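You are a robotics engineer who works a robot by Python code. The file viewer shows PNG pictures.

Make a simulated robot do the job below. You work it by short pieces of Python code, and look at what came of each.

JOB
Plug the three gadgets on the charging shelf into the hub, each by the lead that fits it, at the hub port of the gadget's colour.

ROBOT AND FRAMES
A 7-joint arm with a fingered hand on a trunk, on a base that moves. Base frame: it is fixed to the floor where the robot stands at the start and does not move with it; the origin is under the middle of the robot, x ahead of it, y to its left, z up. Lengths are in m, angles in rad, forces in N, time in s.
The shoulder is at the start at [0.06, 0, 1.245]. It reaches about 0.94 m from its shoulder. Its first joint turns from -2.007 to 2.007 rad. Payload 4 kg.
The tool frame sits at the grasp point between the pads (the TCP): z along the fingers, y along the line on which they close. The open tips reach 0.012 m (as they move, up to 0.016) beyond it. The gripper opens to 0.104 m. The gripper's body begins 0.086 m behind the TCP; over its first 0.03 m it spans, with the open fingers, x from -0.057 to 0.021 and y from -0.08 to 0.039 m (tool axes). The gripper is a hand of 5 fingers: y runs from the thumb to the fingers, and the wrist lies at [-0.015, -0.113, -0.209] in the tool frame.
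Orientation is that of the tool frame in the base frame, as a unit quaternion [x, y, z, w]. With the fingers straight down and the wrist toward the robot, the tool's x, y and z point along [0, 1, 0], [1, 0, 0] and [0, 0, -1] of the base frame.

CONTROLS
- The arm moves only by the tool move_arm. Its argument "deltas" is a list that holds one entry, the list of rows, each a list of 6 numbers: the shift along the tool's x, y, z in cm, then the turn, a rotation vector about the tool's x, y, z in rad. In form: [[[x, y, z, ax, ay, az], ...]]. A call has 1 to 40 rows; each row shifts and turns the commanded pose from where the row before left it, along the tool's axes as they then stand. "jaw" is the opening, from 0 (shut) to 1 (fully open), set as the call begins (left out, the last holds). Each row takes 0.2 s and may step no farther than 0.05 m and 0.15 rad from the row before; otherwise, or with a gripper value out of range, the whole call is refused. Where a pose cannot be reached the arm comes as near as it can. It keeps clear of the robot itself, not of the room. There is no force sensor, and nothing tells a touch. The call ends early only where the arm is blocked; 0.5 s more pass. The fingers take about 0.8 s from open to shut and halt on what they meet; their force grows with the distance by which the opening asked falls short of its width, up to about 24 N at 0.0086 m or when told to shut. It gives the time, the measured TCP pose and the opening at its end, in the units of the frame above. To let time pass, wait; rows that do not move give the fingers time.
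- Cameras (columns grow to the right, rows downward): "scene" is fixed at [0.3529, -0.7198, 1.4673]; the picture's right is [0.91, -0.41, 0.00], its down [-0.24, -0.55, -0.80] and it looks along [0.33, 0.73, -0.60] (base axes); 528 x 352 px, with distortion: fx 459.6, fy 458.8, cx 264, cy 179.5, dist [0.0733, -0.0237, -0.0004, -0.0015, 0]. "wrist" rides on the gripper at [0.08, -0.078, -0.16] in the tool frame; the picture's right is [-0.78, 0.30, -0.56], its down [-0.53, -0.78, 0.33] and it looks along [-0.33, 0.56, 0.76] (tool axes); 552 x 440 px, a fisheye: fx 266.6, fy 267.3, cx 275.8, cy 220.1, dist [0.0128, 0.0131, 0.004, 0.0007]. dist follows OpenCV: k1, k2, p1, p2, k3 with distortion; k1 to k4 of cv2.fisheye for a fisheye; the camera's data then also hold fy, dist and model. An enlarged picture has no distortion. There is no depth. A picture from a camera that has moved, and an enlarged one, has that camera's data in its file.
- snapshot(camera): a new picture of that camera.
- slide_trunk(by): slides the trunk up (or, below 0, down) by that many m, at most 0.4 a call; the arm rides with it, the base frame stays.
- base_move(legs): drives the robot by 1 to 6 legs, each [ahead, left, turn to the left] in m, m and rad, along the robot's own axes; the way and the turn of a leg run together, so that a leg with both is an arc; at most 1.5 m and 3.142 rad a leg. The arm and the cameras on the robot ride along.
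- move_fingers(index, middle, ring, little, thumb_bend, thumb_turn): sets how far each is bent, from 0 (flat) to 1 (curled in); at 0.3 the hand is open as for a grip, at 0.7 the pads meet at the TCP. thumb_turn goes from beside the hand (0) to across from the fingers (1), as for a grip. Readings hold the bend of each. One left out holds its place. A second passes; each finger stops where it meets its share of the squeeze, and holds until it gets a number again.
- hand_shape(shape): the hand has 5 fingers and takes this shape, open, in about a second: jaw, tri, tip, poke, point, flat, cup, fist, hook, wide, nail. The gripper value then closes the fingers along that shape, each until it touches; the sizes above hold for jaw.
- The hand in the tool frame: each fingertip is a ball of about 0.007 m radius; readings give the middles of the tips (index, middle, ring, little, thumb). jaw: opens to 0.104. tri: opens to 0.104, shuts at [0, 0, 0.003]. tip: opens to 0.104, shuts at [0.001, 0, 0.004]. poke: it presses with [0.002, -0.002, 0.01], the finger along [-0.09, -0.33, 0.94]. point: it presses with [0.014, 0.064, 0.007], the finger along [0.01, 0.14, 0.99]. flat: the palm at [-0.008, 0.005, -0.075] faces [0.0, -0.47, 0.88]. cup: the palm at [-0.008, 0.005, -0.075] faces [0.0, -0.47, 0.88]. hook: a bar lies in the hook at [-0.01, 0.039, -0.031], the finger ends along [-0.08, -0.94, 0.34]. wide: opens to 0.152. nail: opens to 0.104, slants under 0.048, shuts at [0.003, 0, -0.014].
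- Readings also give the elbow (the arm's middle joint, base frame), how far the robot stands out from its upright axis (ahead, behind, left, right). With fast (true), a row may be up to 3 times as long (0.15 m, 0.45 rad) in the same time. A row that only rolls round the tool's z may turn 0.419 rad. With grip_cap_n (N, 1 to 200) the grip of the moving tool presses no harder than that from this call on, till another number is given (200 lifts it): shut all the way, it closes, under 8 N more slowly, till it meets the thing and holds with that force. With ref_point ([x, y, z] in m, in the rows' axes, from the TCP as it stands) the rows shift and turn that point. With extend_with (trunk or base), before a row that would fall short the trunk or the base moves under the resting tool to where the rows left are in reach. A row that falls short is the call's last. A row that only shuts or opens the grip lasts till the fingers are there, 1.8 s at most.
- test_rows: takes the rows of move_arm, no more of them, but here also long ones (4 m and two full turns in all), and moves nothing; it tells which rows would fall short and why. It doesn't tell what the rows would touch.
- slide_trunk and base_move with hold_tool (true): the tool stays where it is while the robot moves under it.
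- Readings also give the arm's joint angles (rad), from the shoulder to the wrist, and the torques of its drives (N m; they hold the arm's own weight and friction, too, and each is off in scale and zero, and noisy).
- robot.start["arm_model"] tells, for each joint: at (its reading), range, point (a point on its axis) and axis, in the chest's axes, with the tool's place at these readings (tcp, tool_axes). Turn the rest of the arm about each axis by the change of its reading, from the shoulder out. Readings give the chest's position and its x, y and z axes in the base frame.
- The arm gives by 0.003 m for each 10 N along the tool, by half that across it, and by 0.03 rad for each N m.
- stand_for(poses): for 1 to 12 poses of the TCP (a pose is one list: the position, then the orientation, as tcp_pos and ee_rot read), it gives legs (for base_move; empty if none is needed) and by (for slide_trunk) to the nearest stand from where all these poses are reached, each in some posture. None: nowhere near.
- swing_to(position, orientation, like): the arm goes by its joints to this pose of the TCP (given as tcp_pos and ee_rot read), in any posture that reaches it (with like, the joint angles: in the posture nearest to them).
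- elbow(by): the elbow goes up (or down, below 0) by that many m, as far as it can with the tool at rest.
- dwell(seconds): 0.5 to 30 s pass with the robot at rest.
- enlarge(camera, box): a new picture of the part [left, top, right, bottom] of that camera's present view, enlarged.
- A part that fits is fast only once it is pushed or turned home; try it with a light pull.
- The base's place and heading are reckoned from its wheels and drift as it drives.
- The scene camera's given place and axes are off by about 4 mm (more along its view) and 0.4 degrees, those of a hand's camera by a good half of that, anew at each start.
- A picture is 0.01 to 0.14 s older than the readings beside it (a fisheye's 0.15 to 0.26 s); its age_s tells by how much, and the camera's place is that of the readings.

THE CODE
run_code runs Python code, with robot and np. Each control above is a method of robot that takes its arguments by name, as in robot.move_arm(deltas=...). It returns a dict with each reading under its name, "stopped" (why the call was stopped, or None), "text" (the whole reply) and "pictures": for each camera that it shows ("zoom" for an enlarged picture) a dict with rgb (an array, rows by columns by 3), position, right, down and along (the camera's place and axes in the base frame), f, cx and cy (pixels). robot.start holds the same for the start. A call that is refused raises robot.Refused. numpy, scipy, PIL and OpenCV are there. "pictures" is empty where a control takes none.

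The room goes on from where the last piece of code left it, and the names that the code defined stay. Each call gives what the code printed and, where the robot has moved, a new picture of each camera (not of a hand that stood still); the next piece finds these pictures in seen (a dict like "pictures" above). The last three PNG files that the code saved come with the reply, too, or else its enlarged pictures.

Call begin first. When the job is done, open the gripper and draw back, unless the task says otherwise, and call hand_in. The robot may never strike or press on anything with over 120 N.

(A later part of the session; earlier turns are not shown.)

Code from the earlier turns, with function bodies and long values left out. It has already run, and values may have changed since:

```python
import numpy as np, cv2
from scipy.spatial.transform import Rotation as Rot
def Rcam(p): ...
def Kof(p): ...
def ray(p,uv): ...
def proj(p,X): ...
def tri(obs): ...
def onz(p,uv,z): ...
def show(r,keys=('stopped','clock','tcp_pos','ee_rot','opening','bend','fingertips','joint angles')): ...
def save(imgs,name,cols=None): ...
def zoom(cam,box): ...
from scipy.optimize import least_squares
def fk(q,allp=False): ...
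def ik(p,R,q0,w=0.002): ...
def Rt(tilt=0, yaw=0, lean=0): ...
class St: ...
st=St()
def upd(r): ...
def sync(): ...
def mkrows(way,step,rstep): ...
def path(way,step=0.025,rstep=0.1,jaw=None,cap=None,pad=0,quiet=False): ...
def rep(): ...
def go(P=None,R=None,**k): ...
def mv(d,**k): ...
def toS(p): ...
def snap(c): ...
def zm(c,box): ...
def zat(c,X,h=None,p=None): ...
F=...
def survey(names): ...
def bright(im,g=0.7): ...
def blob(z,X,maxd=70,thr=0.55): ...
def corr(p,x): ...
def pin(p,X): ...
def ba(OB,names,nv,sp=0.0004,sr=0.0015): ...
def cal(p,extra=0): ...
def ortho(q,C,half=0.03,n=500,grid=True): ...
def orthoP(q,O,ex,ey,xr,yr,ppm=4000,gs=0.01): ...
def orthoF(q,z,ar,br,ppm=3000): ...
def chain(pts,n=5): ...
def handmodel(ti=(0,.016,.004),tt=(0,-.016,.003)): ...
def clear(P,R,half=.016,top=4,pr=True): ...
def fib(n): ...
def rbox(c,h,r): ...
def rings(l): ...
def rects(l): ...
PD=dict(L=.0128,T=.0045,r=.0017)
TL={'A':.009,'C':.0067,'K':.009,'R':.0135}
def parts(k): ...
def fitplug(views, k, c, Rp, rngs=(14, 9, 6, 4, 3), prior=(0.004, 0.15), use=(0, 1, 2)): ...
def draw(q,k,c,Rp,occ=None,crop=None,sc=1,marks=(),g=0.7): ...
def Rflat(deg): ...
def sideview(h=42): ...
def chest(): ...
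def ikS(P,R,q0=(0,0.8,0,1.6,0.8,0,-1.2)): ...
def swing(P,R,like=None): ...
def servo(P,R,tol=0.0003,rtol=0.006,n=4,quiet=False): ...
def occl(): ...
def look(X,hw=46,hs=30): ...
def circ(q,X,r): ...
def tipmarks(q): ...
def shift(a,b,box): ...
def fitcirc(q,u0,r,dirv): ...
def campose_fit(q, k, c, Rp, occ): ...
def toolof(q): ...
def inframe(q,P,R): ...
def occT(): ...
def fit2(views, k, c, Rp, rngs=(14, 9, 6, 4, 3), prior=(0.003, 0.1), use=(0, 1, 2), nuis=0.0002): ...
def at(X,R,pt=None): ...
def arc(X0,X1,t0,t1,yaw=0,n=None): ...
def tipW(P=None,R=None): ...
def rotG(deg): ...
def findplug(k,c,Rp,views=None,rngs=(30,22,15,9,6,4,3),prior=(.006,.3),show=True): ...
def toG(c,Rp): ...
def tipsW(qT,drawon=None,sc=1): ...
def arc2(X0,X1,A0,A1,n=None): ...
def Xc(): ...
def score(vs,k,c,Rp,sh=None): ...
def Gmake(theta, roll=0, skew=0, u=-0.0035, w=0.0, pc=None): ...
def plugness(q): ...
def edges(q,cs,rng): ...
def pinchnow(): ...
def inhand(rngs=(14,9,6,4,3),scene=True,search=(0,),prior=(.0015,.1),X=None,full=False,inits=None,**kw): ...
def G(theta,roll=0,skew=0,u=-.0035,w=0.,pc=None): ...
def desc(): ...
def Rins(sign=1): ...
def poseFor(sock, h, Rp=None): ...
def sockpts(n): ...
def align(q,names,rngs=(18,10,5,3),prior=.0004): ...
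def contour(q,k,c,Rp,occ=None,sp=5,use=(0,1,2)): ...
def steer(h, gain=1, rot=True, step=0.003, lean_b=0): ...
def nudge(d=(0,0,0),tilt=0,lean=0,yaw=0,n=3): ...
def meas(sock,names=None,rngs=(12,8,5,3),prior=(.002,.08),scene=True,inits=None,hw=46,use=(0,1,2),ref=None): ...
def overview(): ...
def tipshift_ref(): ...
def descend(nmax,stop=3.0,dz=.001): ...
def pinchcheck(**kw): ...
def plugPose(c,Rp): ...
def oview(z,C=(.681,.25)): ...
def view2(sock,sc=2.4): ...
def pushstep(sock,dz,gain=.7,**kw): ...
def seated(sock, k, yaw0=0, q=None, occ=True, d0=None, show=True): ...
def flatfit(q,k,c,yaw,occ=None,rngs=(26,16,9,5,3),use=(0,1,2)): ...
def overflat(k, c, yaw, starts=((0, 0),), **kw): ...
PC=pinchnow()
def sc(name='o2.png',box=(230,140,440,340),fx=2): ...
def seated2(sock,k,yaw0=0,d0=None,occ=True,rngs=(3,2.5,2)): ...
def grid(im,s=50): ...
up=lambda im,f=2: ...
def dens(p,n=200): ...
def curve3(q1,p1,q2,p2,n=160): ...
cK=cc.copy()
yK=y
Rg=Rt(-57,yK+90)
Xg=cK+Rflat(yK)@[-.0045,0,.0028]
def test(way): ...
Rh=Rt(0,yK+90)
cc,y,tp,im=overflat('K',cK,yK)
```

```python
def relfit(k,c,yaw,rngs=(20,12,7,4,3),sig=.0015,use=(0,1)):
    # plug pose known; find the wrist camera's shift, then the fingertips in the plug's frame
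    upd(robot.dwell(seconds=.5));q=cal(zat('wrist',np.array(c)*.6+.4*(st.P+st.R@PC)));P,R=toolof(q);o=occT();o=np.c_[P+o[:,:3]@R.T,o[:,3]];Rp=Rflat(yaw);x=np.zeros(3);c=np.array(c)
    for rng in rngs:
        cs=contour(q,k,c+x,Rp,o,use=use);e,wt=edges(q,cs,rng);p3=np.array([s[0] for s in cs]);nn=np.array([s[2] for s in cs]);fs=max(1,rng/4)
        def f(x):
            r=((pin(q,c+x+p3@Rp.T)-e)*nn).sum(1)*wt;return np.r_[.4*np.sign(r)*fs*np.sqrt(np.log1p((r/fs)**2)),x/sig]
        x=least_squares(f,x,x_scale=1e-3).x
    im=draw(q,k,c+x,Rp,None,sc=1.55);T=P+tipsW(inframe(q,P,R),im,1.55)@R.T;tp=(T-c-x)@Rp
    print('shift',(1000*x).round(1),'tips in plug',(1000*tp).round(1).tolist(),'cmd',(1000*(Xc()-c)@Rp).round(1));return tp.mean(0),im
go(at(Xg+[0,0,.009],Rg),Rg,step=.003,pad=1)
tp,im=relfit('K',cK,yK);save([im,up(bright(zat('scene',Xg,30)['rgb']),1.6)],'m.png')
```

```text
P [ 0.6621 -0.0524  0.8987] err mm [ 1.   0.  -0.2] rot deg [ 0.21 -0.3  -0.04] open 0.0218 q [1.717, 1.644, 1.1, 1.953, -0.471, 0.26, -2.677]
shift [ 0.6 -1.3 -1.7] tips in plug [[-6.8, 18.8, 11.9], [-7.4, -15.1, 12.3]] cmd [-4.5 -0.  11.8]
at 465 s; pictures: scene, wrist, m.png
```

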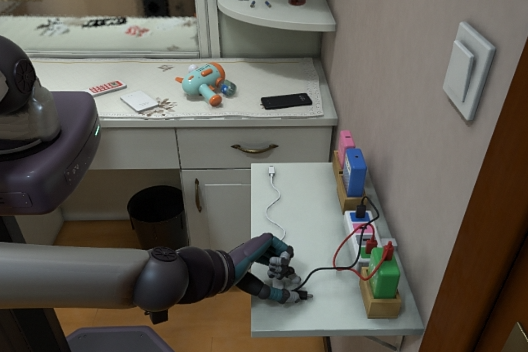

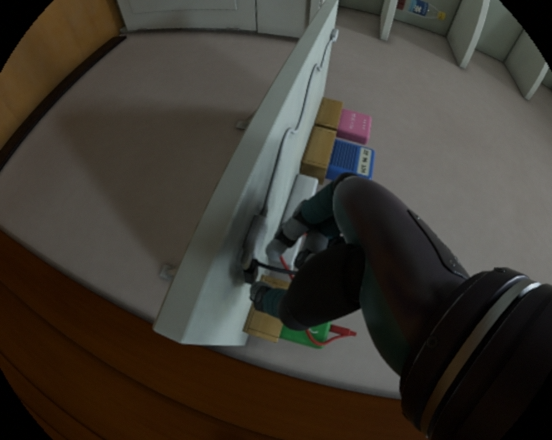

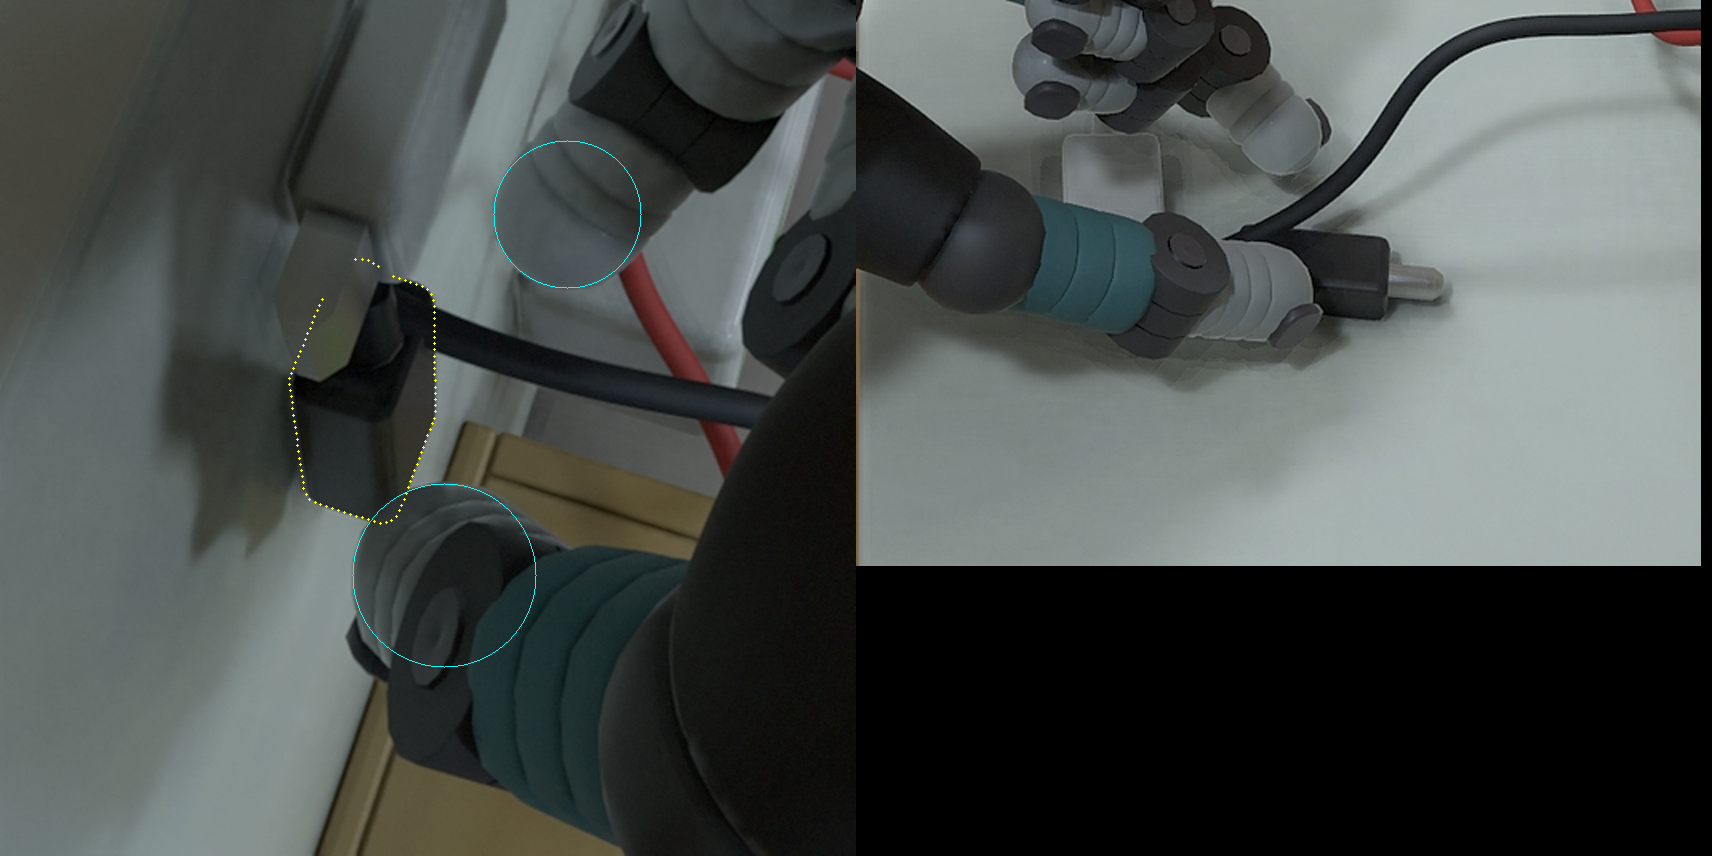

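```python
mv(Rflat(yK)@[.0015,-.0013,-.0065],step=.002,pad=1,quiet=True)
tp,im=relfit('K',cK,yK);save([im,up(bright(zat('scene',Xg,30)['rgb']),1.6)],'m0.png')
descend(5)
tp,im=relfit('K',cK,yK);save([im,up(bright(zat('scene',Xg,30)['rgb']),1.6)],'m.png')
```

```text
shift [ 1.6 -1.3 -1.8] tips in plug [[-6.1, 17.4, 3.8], [-6.5, -16.4, 5.5]] cmd [-3.  -1.3  5.3]
0 index [4.2 2.2] thumb [0. 0.] 0.8918
1 index [6.9 3.8] thumb [-0.  0.] 0.89
2 index [-216.1  257.5] thumb [ 11.  -20.5] 0.8897
shift [ 0.5 -0.9 -0.8] tips in plug [[-4.7, 16.5, 2.4], [-5.5, -13.8, 3.0]] cmd [-3.  -1.3  2.3]
at 471 s; pictures: scene, wrist, m0.png, m.png
```

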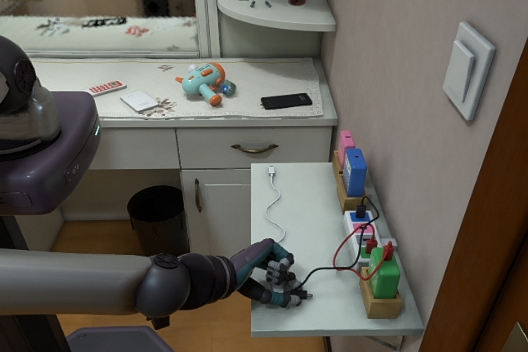

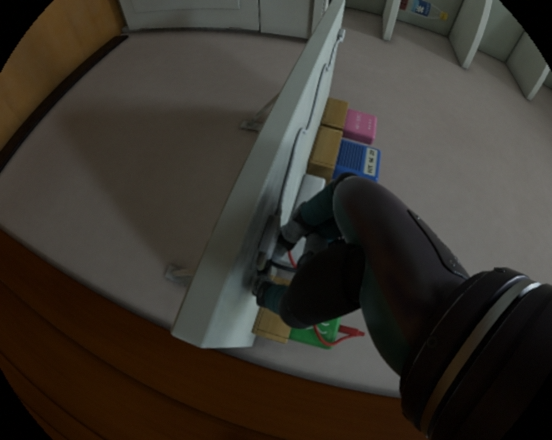

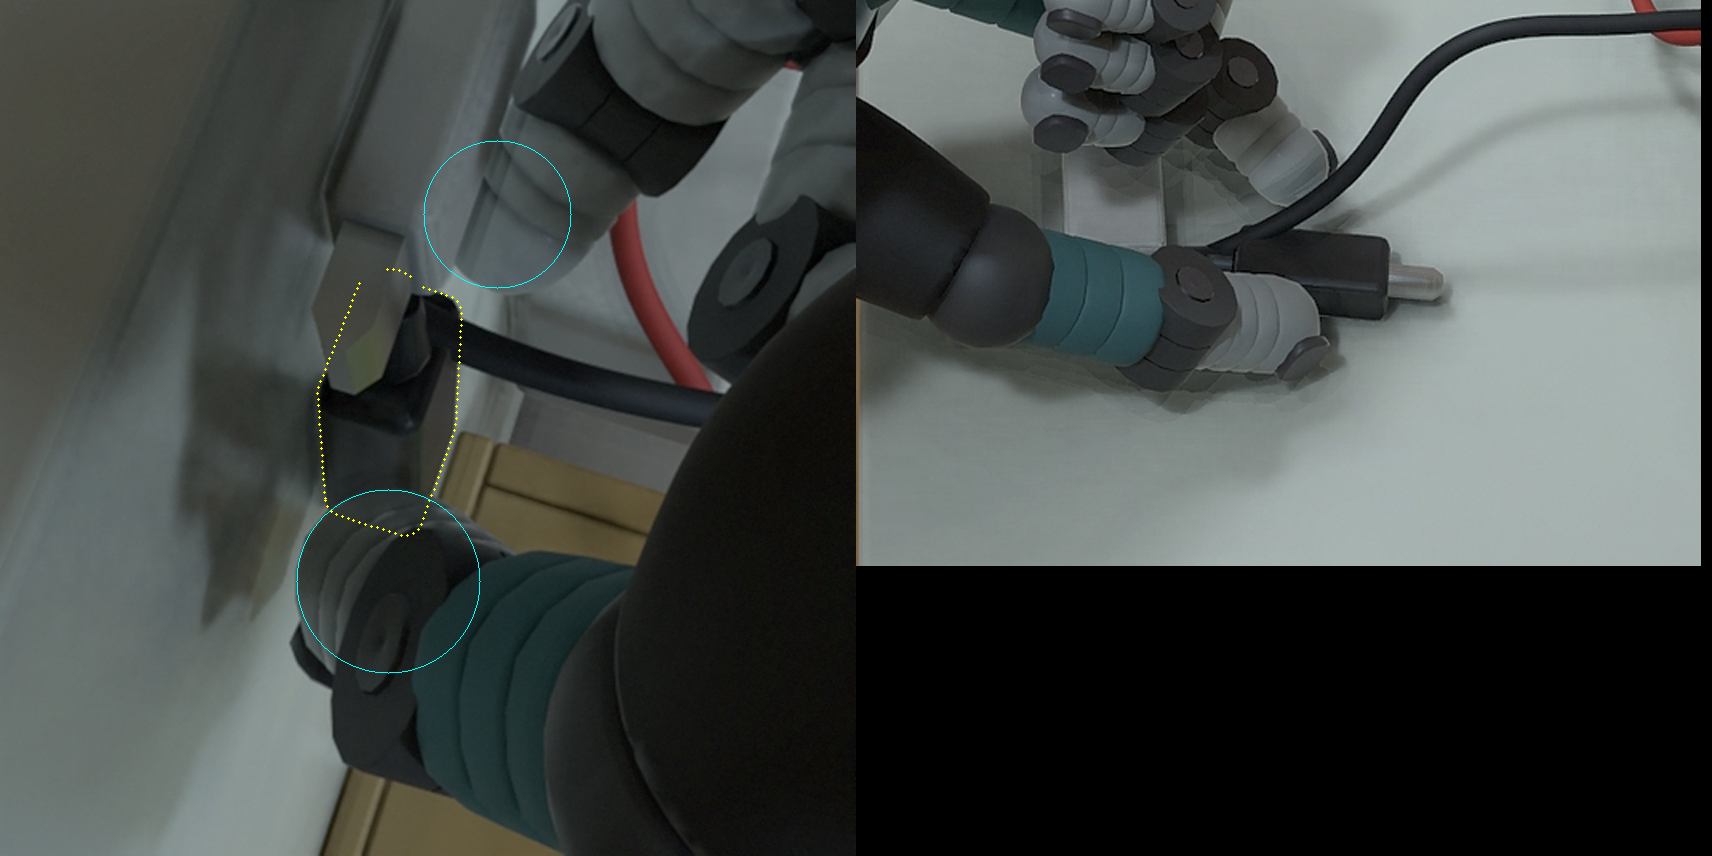

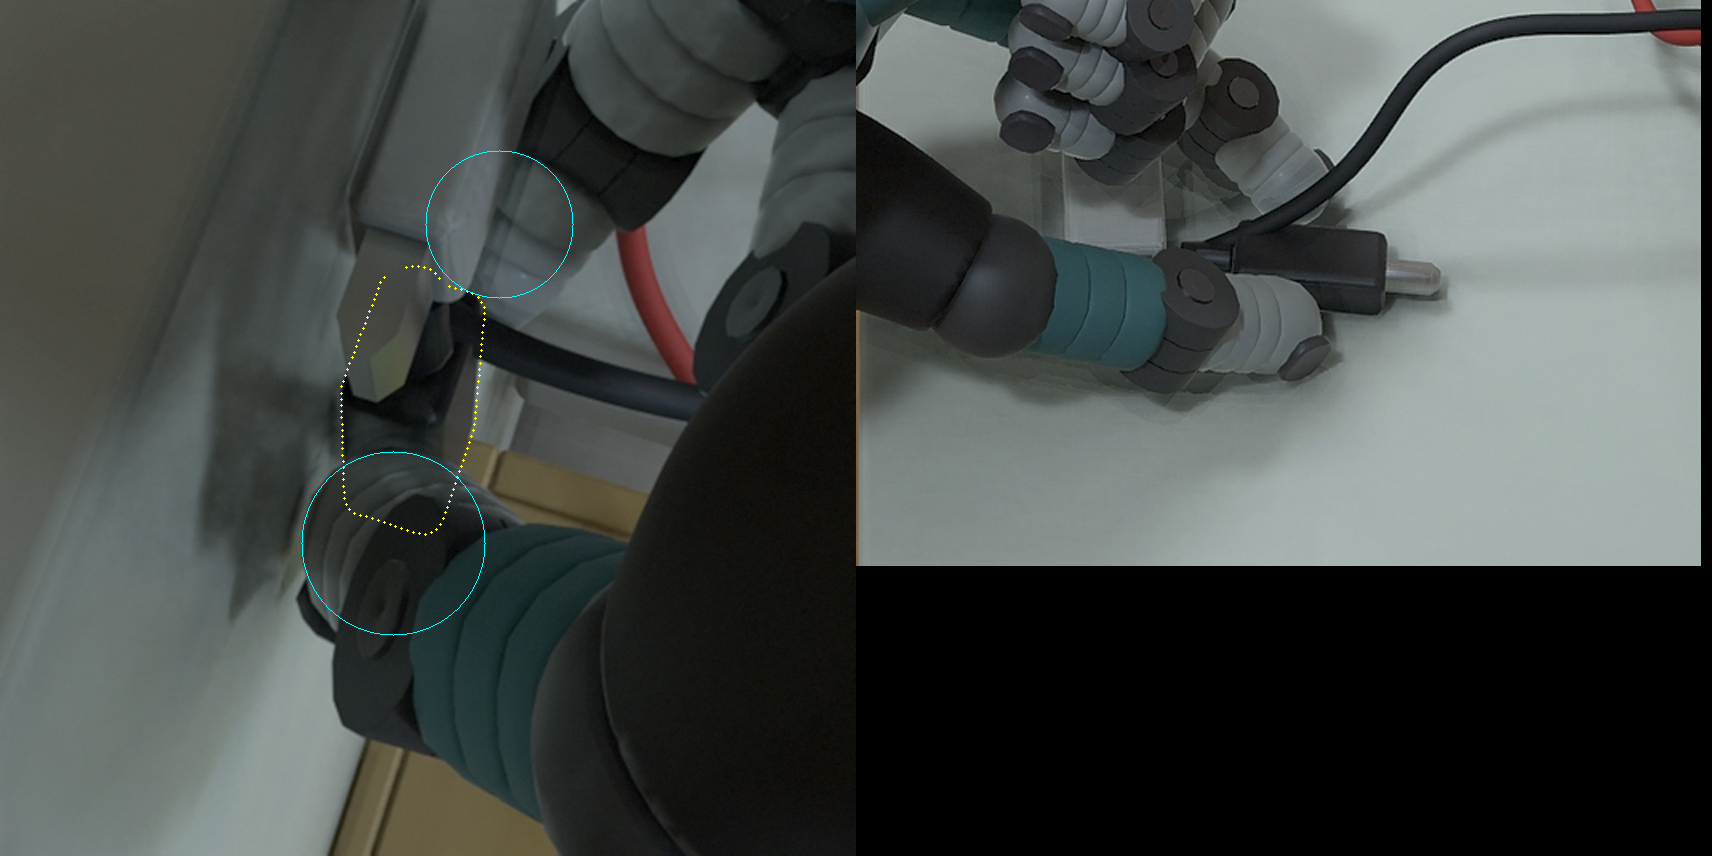

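```python
print(st.r['opening'],st.r['fingertips'],st.r['joint torques'])
mv([0,0,.0003],quiet=True)
go(jaw=0,cap=7,pad=5,quiet=True);print(st.r['opening'],st.r['fingertips'])
tp,im=relfit('K',cK+[0,.0008,0],yK);save([im,up(bright(zat('scene',Xg,30)['rgb']),1.6)],'m.png')
```

```text
0.0177 [[0.0011, 0.0165, 0.0042], [-0.0072, -0.0043, -0.0515], [-0.0248, -0.006, -0.06], [-0.0372, -0.008, -0.065], [-0.0004, -0.0157, 0.0032]] [0.16, -15.18, 4.86, 2.46, 0.53, -0.08, 0.11]
0.0155 [[0.0009, 0.0128, 0.0029], [-0.0082, -0.0053, -0.0538], [-0.0251, -0.0058, -0.0612], [-0.0357, -0.0072, -0.0678], [-0.0003, -0.0118, 0.0019]]
shift [-0.6  0.7 -3.2] tips in plug [[-4.5, 11.3, 6.4], [-4.5, -14.3, 5.5]] cmd [-2.9 -2.1  2.6]
at 474 s; pictures: scene, wrist, m.png
```

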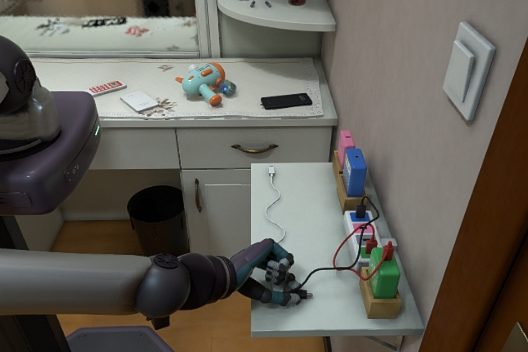

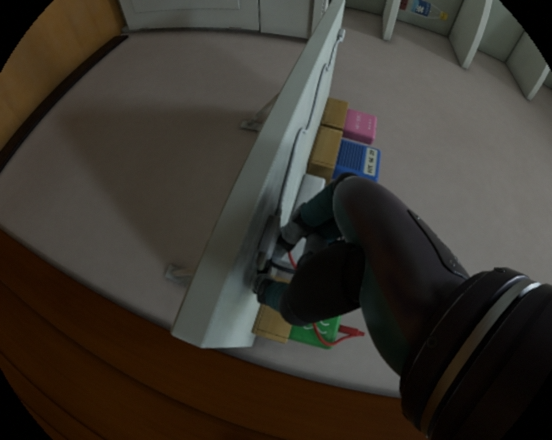

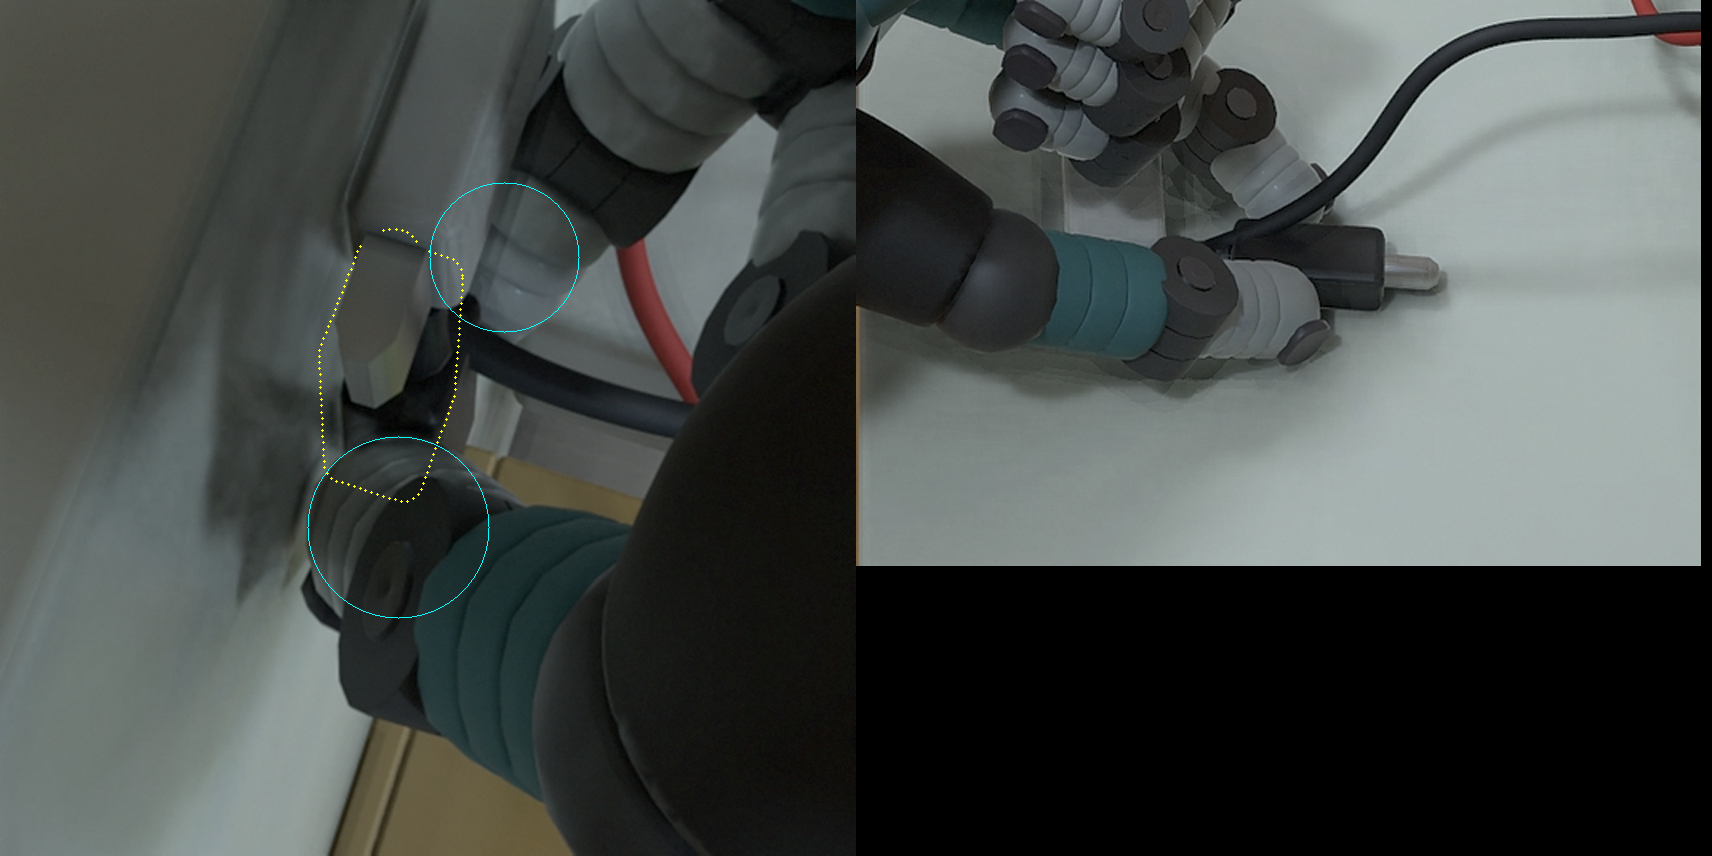

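```python
toG(cK+[-.0005,.0015,0],Rflat(yK))
mv([0,0,.004],step=.001,quiet=True);mv([.002,0,.018],step=.003,pad=1);print(st.r['fingertips'])
st.gc,st.gR=G(123,u=-.0045,w=-.0028);print(st.gc,st.gR)
ims=inhand(search=(0,-6,6),full=True);save(ims,'m.png')
```

```text
P [ 0.6635 -0.0527  0.9112] err mm [-0.9  1.3 -0.5] rot deg [ 0.2  -0.2  -0.05] open 0.0159 q [1.712, 1.616, 1.119, 1.96, -0.464, 0.265, -2.651]
[[0.0009, 0.0128, 0.0029], [-0.0082, -0.0053, -0.0538], [-0.0251, -0.0058, -0.0612], [-0.0357, -0.0072, -0.0678], [-0.0003, -0.0118, 0.0019]]
[-0.0042 -0.0015  0.0052] [[-0.5446  0.     -0.8387]
 [ 0.      1.      0.    ]
 [ 0.8387  0.     -0.5446]]
in hand: theta 121.3 skew -0.3 roll 5.9 centre [-4.5 -3.8  4.5] tips in plug [[-3.9, 15.0, -2.8], [-4.0, -9.7, -3.8]]
  score 0.43 shift [array([ 0., -0.,  0.])] t 477.5
at 478 s; pictures: scene, wrist, m.png
```

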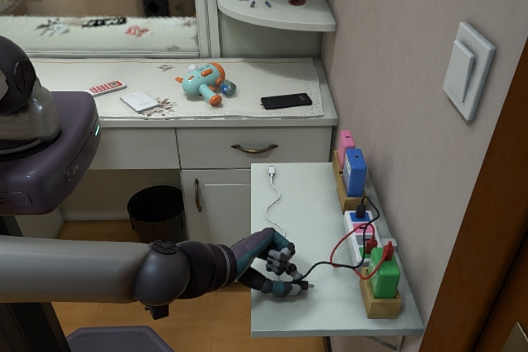

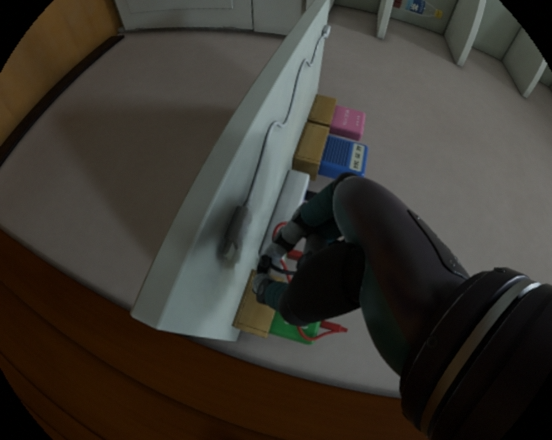

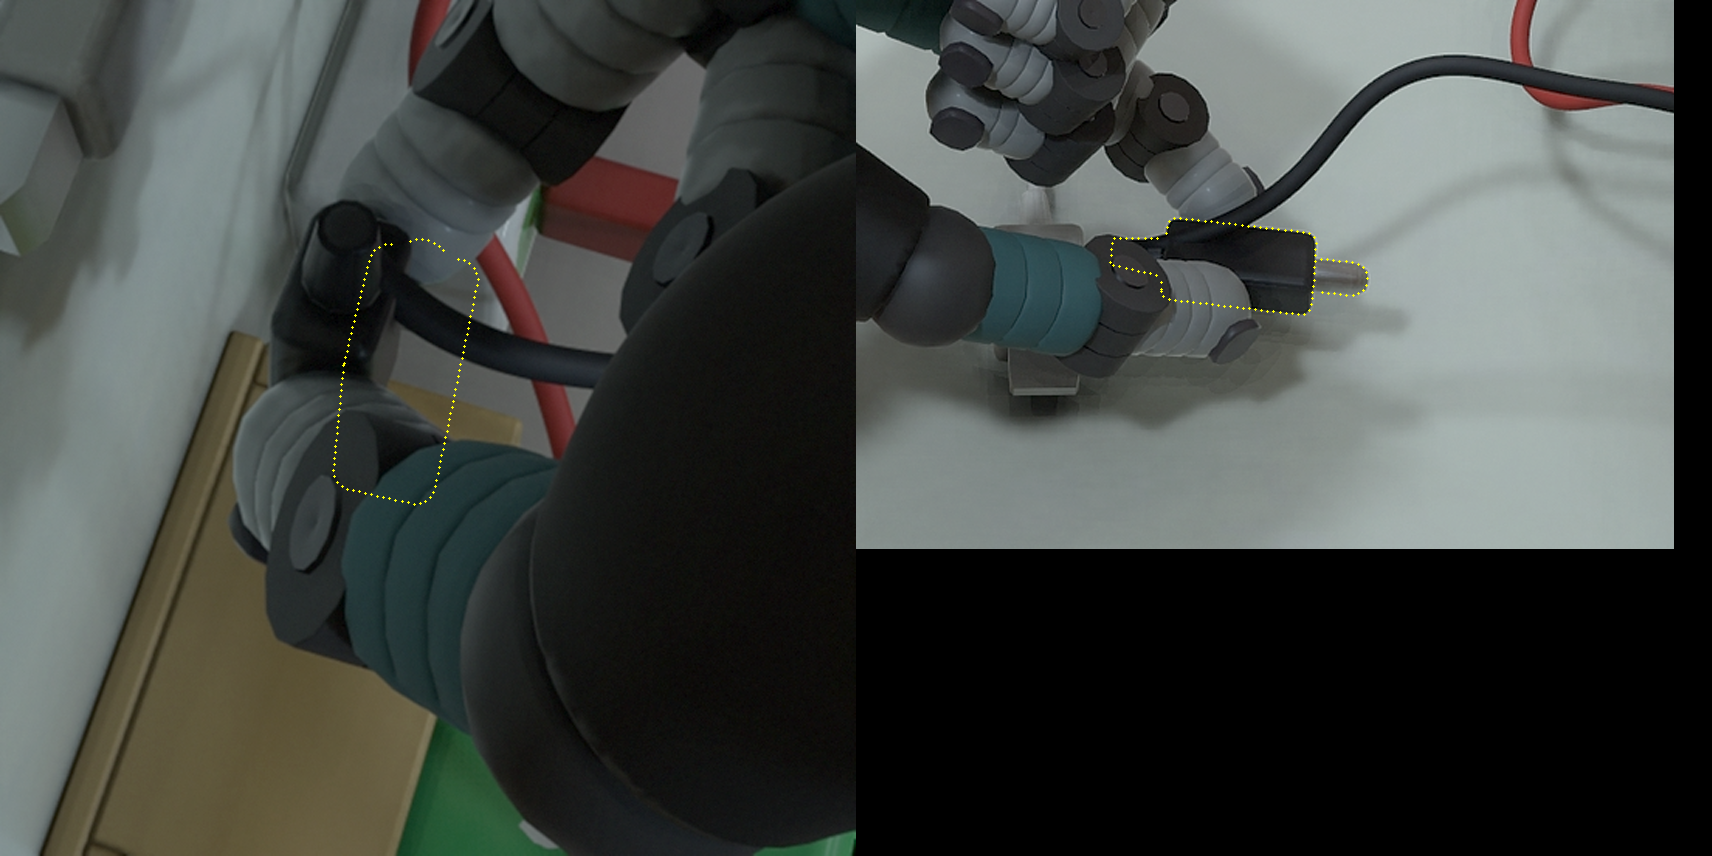

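```python
st.gc,st.gR=G(123,u=-.004,w=.003)
ims=inhand(search=(0,-6,6),full=True);save(ims,'m.png')
```

```text
in hand: theta 119.7 skew 5.2 roll -3.2 centre [ 0.7 -0.5  8.1] tips in plug [[-3.2, 11.7, 1.2], [-5.7, -12.7, 4.1]]
  score 0.57 shift [array([-0.3,  0.5, -0.4])] t 478.0
at 478 s; pictures: scene, wrist, m.png
```

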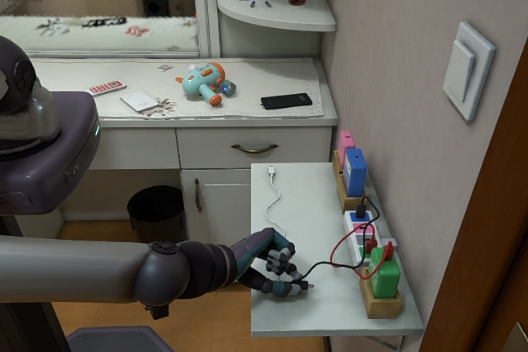

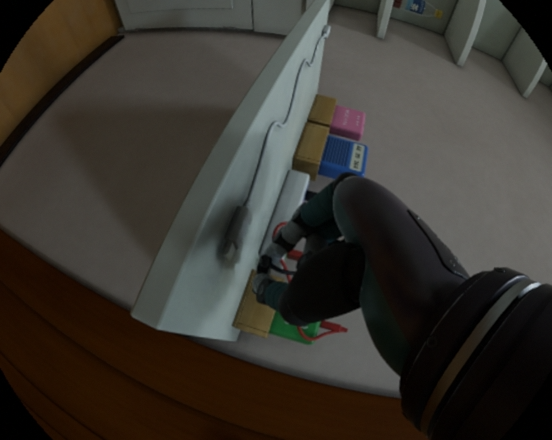

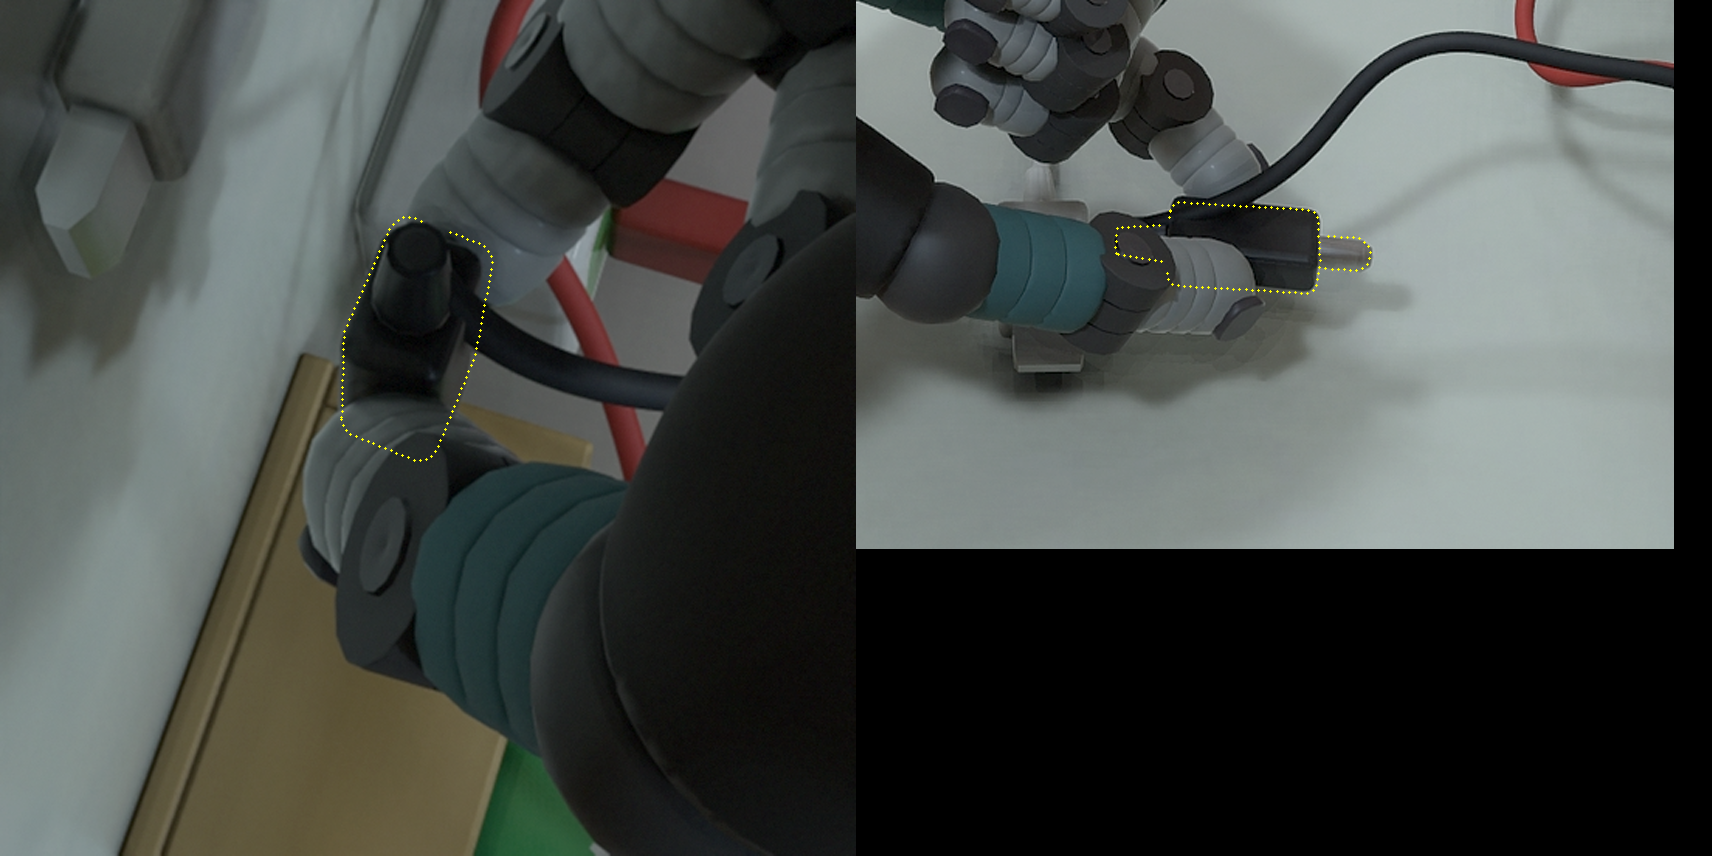

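```python
print(robot.start['arm_model']['range'])
go(cap=8,jaw=0,pad=1,quiet=True)
W=[([.655,-.04,.96],Rt(-45,80)),([.645,.01,1.01],Rt(-15,70)),([.645,.08,1.04],Rt(0,55))]
W=[(at(X,R),R) for X,R in W];test(W)
path(W,step=.012,rstep=.06,pad=1);print(st.r['elbow'])
ims=inhand(search=(0,-6,6),full=True);save(ims,'m.png');sc()
```

```text
[[-1.95477, 1.95477], [-0.31416, 2.70526], [-2.56563, 2.56563], [0.03491, 2.6529], [-2.86234, 2.86234], [-2.00713, 2.00713], [-3.00197, 3.00197]]
every row is in reach
fingertips at the last pose, as now bent (base frame): [[0.637, -0.168, 1.041], [0.628, -0.184, 1.098], [0.635, -0.2, 1.105], [0.64, -0.21, 1.111], [0.616, -0.182, 1.042]]
P [0.648  0.0825 1.043 ] err mm [ 1.3  1.2 -1.2] rot deg [ 0.11 -0.01  0.16] open 0.0159 q [1.105, 0.637, 0.986, 1.929, 0.161, 0.6, -1.37]
[0.2624, -0.195, 1.461]
in hand: theta 120.0 skew 1.3 roll -0.5 centre [ 0.6 -1.4  8.7] tips in plug [[-4.5, 12.3, 2.0], [-5.3, -12.2, 3.7]]
  score 0.75 shift [array([-0.2,  0.4, -0.4])] t 484.7
at 485 s; pictures: scene, wrist, m.png, o2.png
```

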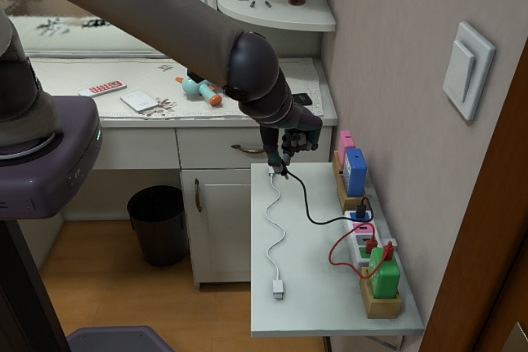

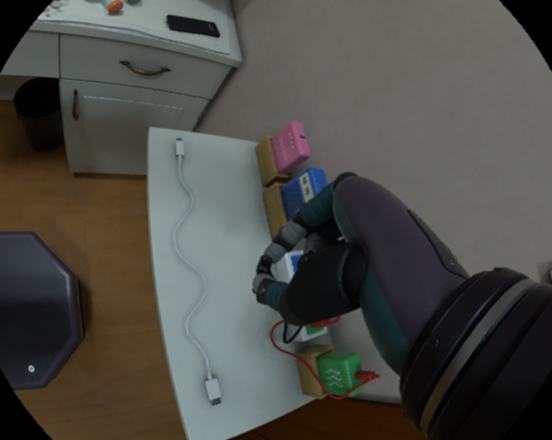

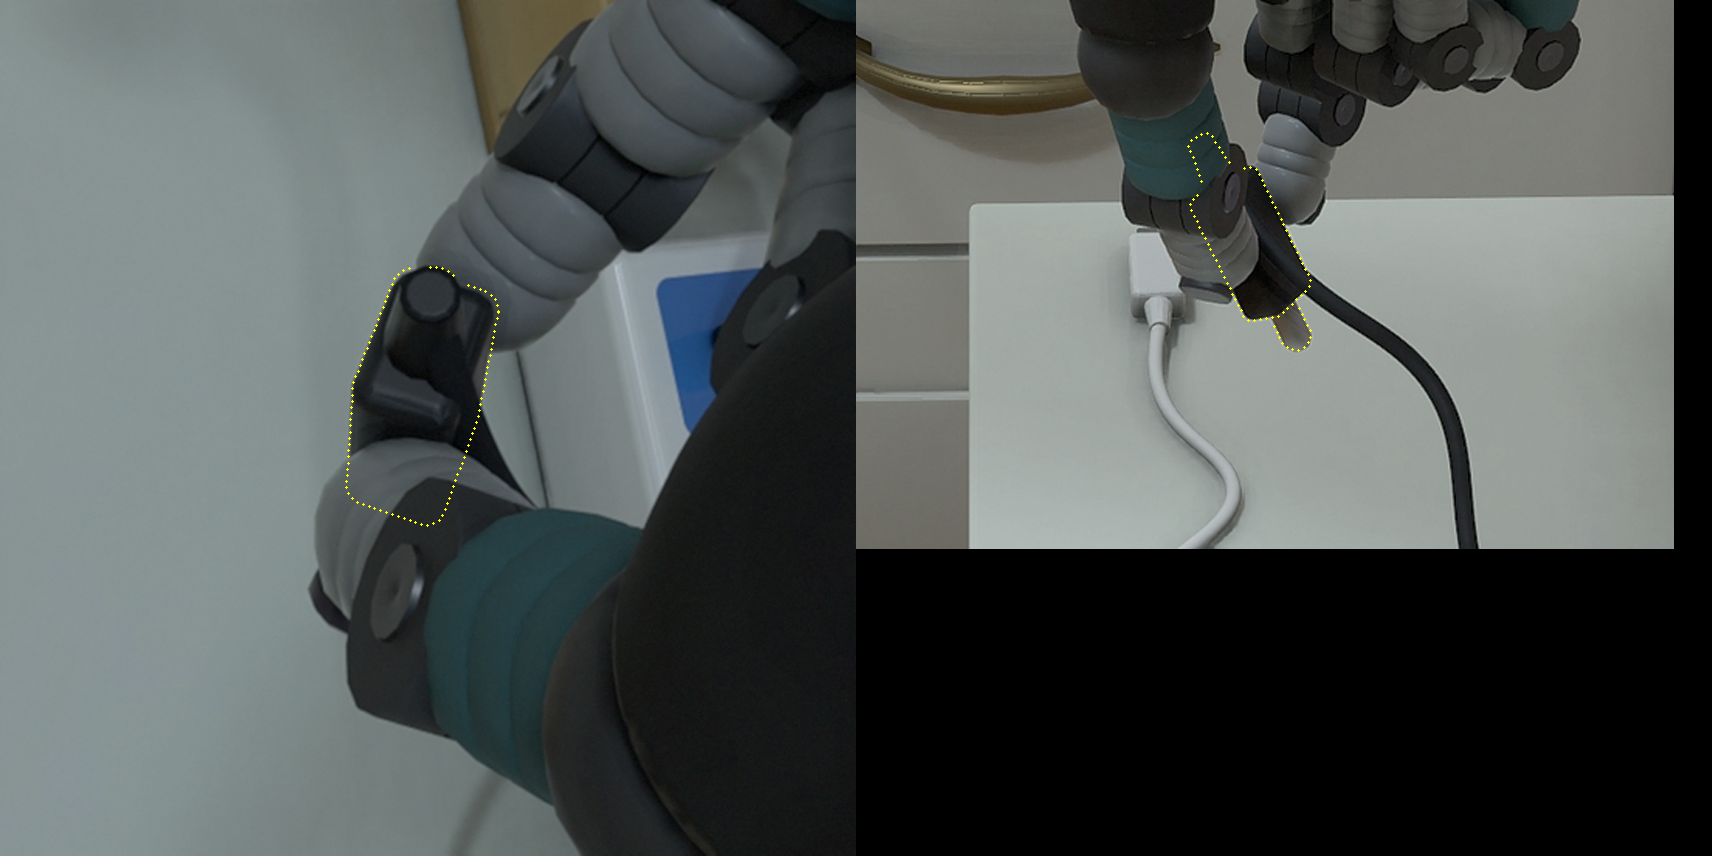

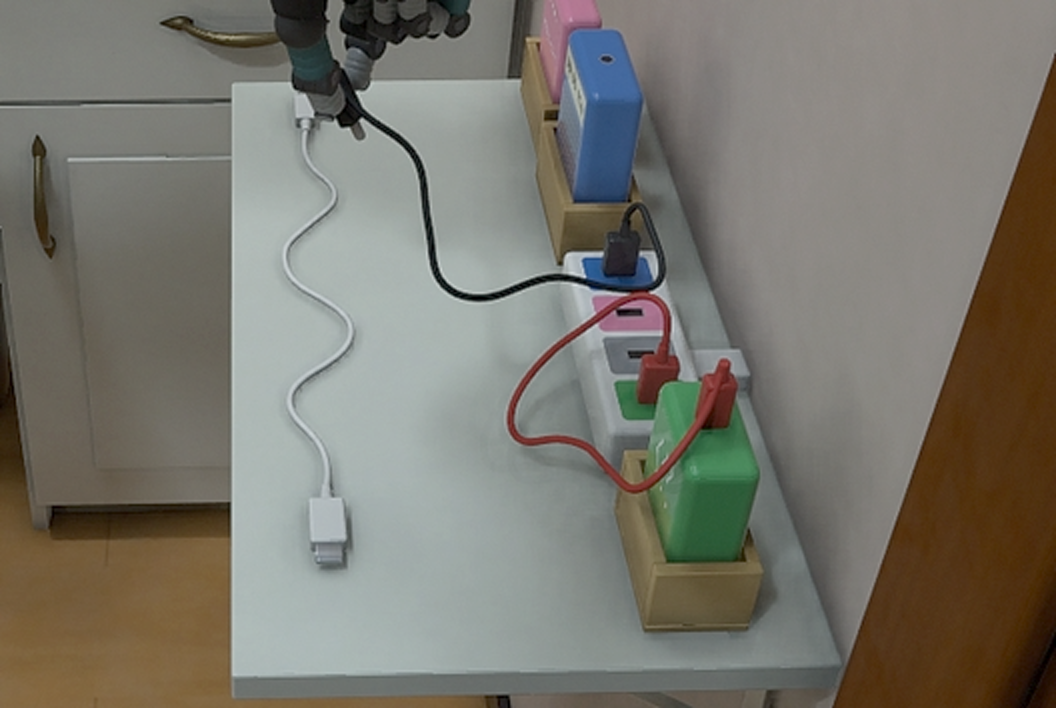

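```python
W=[([.66,.17,1.04],Rt(12,35)),([.71,.27,1.04],Rt(25,12)),([.75,.30,1.05],Rt(30,4))]
W=[(at(X,R),R) for X,R in W];test(W);[clear(P,R,.013,2) for P,R in W]
path(W[:2],step=.012,rstep=.06,pad=2);print(st.r['elbow']);a=sc(None,(230,90,440,290),1.6)
path(W[2:],step=.01,rstep=.06,pad=2);b=sc(None,(230,90,440,290),1.6);save([a,b],'o2.png')
```

```text
every row is in reach
fingertips at the last pose, as now bent (base frame): [[0.822, -0.02, 1.052], [0.795, -0.049, 1.097], [0.786, -0.066, 1.095], [0.781, -0.077, 1.094], [0.798, -0.014, 1.052]]
 clear [(101.0, 'ring', 'blue'), (102.3, 'mid', 'blue')]
 clear [(72.4, 'ring', 'blue'), (76.1, 'little', 'blue')]
 clear [(51.5, 'mid', 'wall'), (53.2, 'ring', 'wall')]
P [0.7114 0.2706 1.0433] err mm [-1.1  2.4 -0.3] rot deg [-0.15 -0.01 -0.15] open 0.0159 q [0.485, 0.586, 0.724, 1.915, 0.513, 0.162, -0.518]
[0.3698, -0.1365, 1.4623]
P [0.7521 0.2976 1.0537] err mm [-0.1  0.   0.4] rot deg [-0.05 -0.17 -0.02] open 0.0159 q [0.344, 0.62, 0.641, 1.819, 0.583, 0.108, -0.384]
at 491 s; pictures: scene, wrist, o2.png
```

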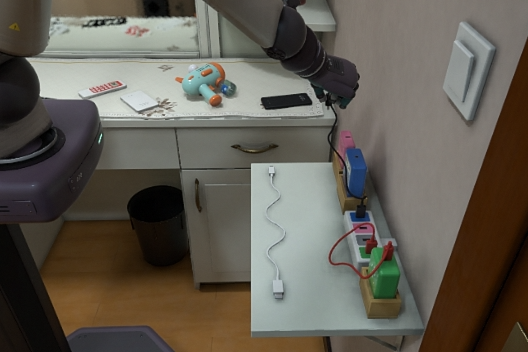

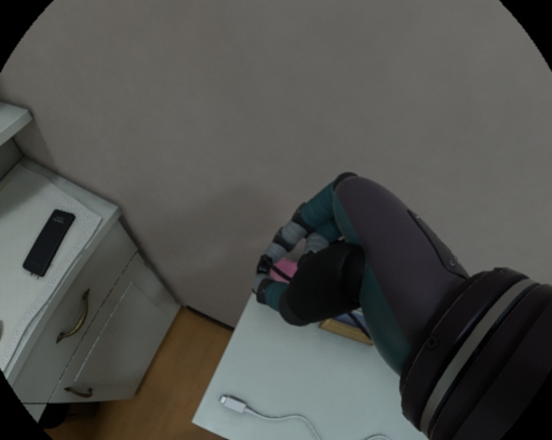

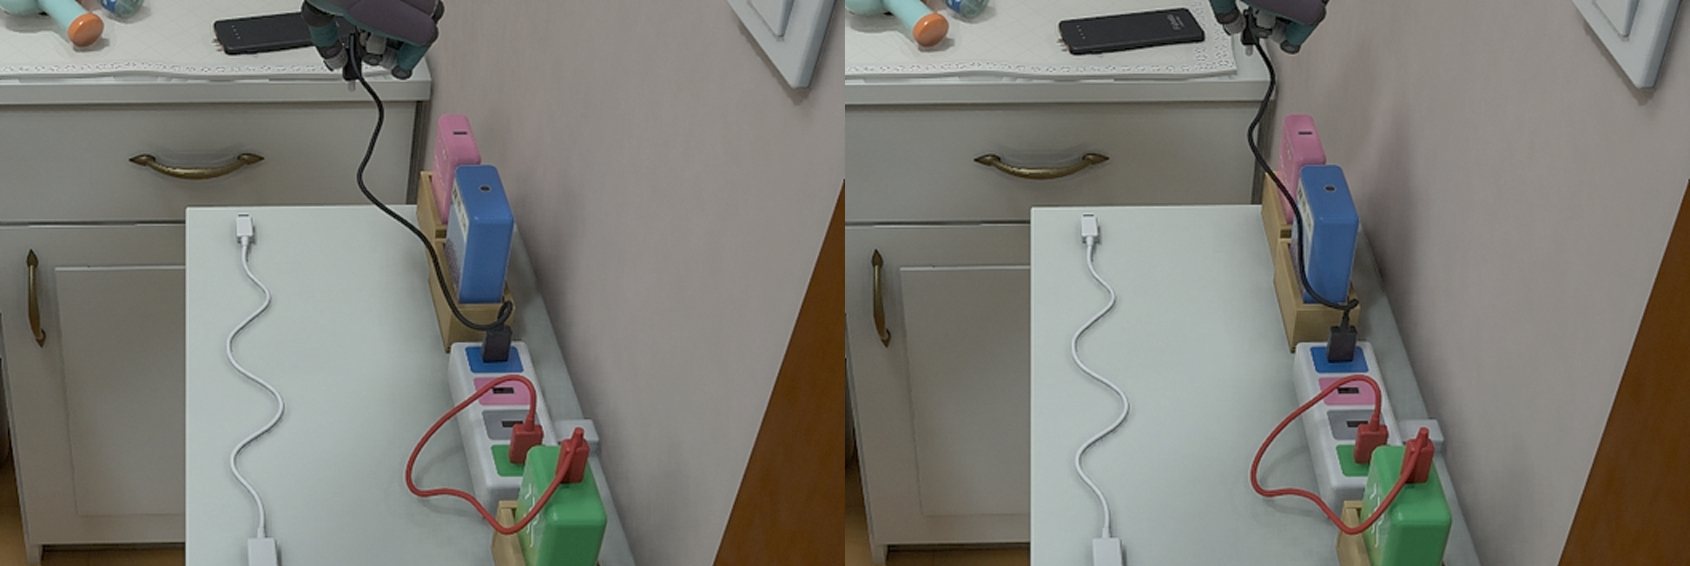

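```python
def poseK(sock,h,yaw):
    # tool pose with the round plug upright and the hand at a given yaw
    R0=Rt(30,yaw);u=R0@st.gR[:,0];ax=np.cross(u,[0,0,-1.]);R=Rot.from_rotvec(ax/np.linalg.norm(ax)*np.arcsin(np.linalg.norm(ax))).as_matrix()@R0
    tip=st.gc+(PD['L']+TL[st.k])*st.gR[:,0];return F[sock]+[0,0,h]-R@tip,R
Pf,Rf=poseK('sB',-.009,3);print(Pf);clear(Pf,Rf,.0125,5)
Pf,Rf=poseK('sB',.02,3)
path([(Pf+[-.01,.05,.012],Rf),(Pf,Rf)],step=.008,pad=2)
ims=meas('sB',names=['sB'],rngs=(18,12,8,5,3));save(view2('sB'),'m.png');sc(box=(230,90,440,290))
```

```text
[0.793  0.1758 1.0088]
 clear [(8.9, 'index', 'blue'), (10.0, 'thumb', 'blue'), (10.1, 'mid', 'wall'), (11.8, 'index', 'wall'), (12.3, 'ring', 'wall')]
P [0.793  0.175  1.0379] err mm [-0.  -0.8  0.1] rot deg [-0.1  -0.37 -0.42] open 0.0159 q [0.586, 0.742, 0.646, 1.674, 0.513, 0.302, -0.522]
tip-socket mm [-0.58 -1.56 19.14] lean a,b [-2.6 -1.7] yaw 2.1 | score 0.73 cam shift [-0.3  1.6  0. ] n 2 open 0.0159 cmd z 1.0378 real z 1.0388
in hand: theta 121.6 skew -1.8 roll -0.6 centre [-0.5 -1.3 10.2] tips in plug [[-7.0, 11.9, 2.0], [-6.4, -12.6, 3.8]]
at 496 s; pictures: scene, wrist, m.png, o2.png
```

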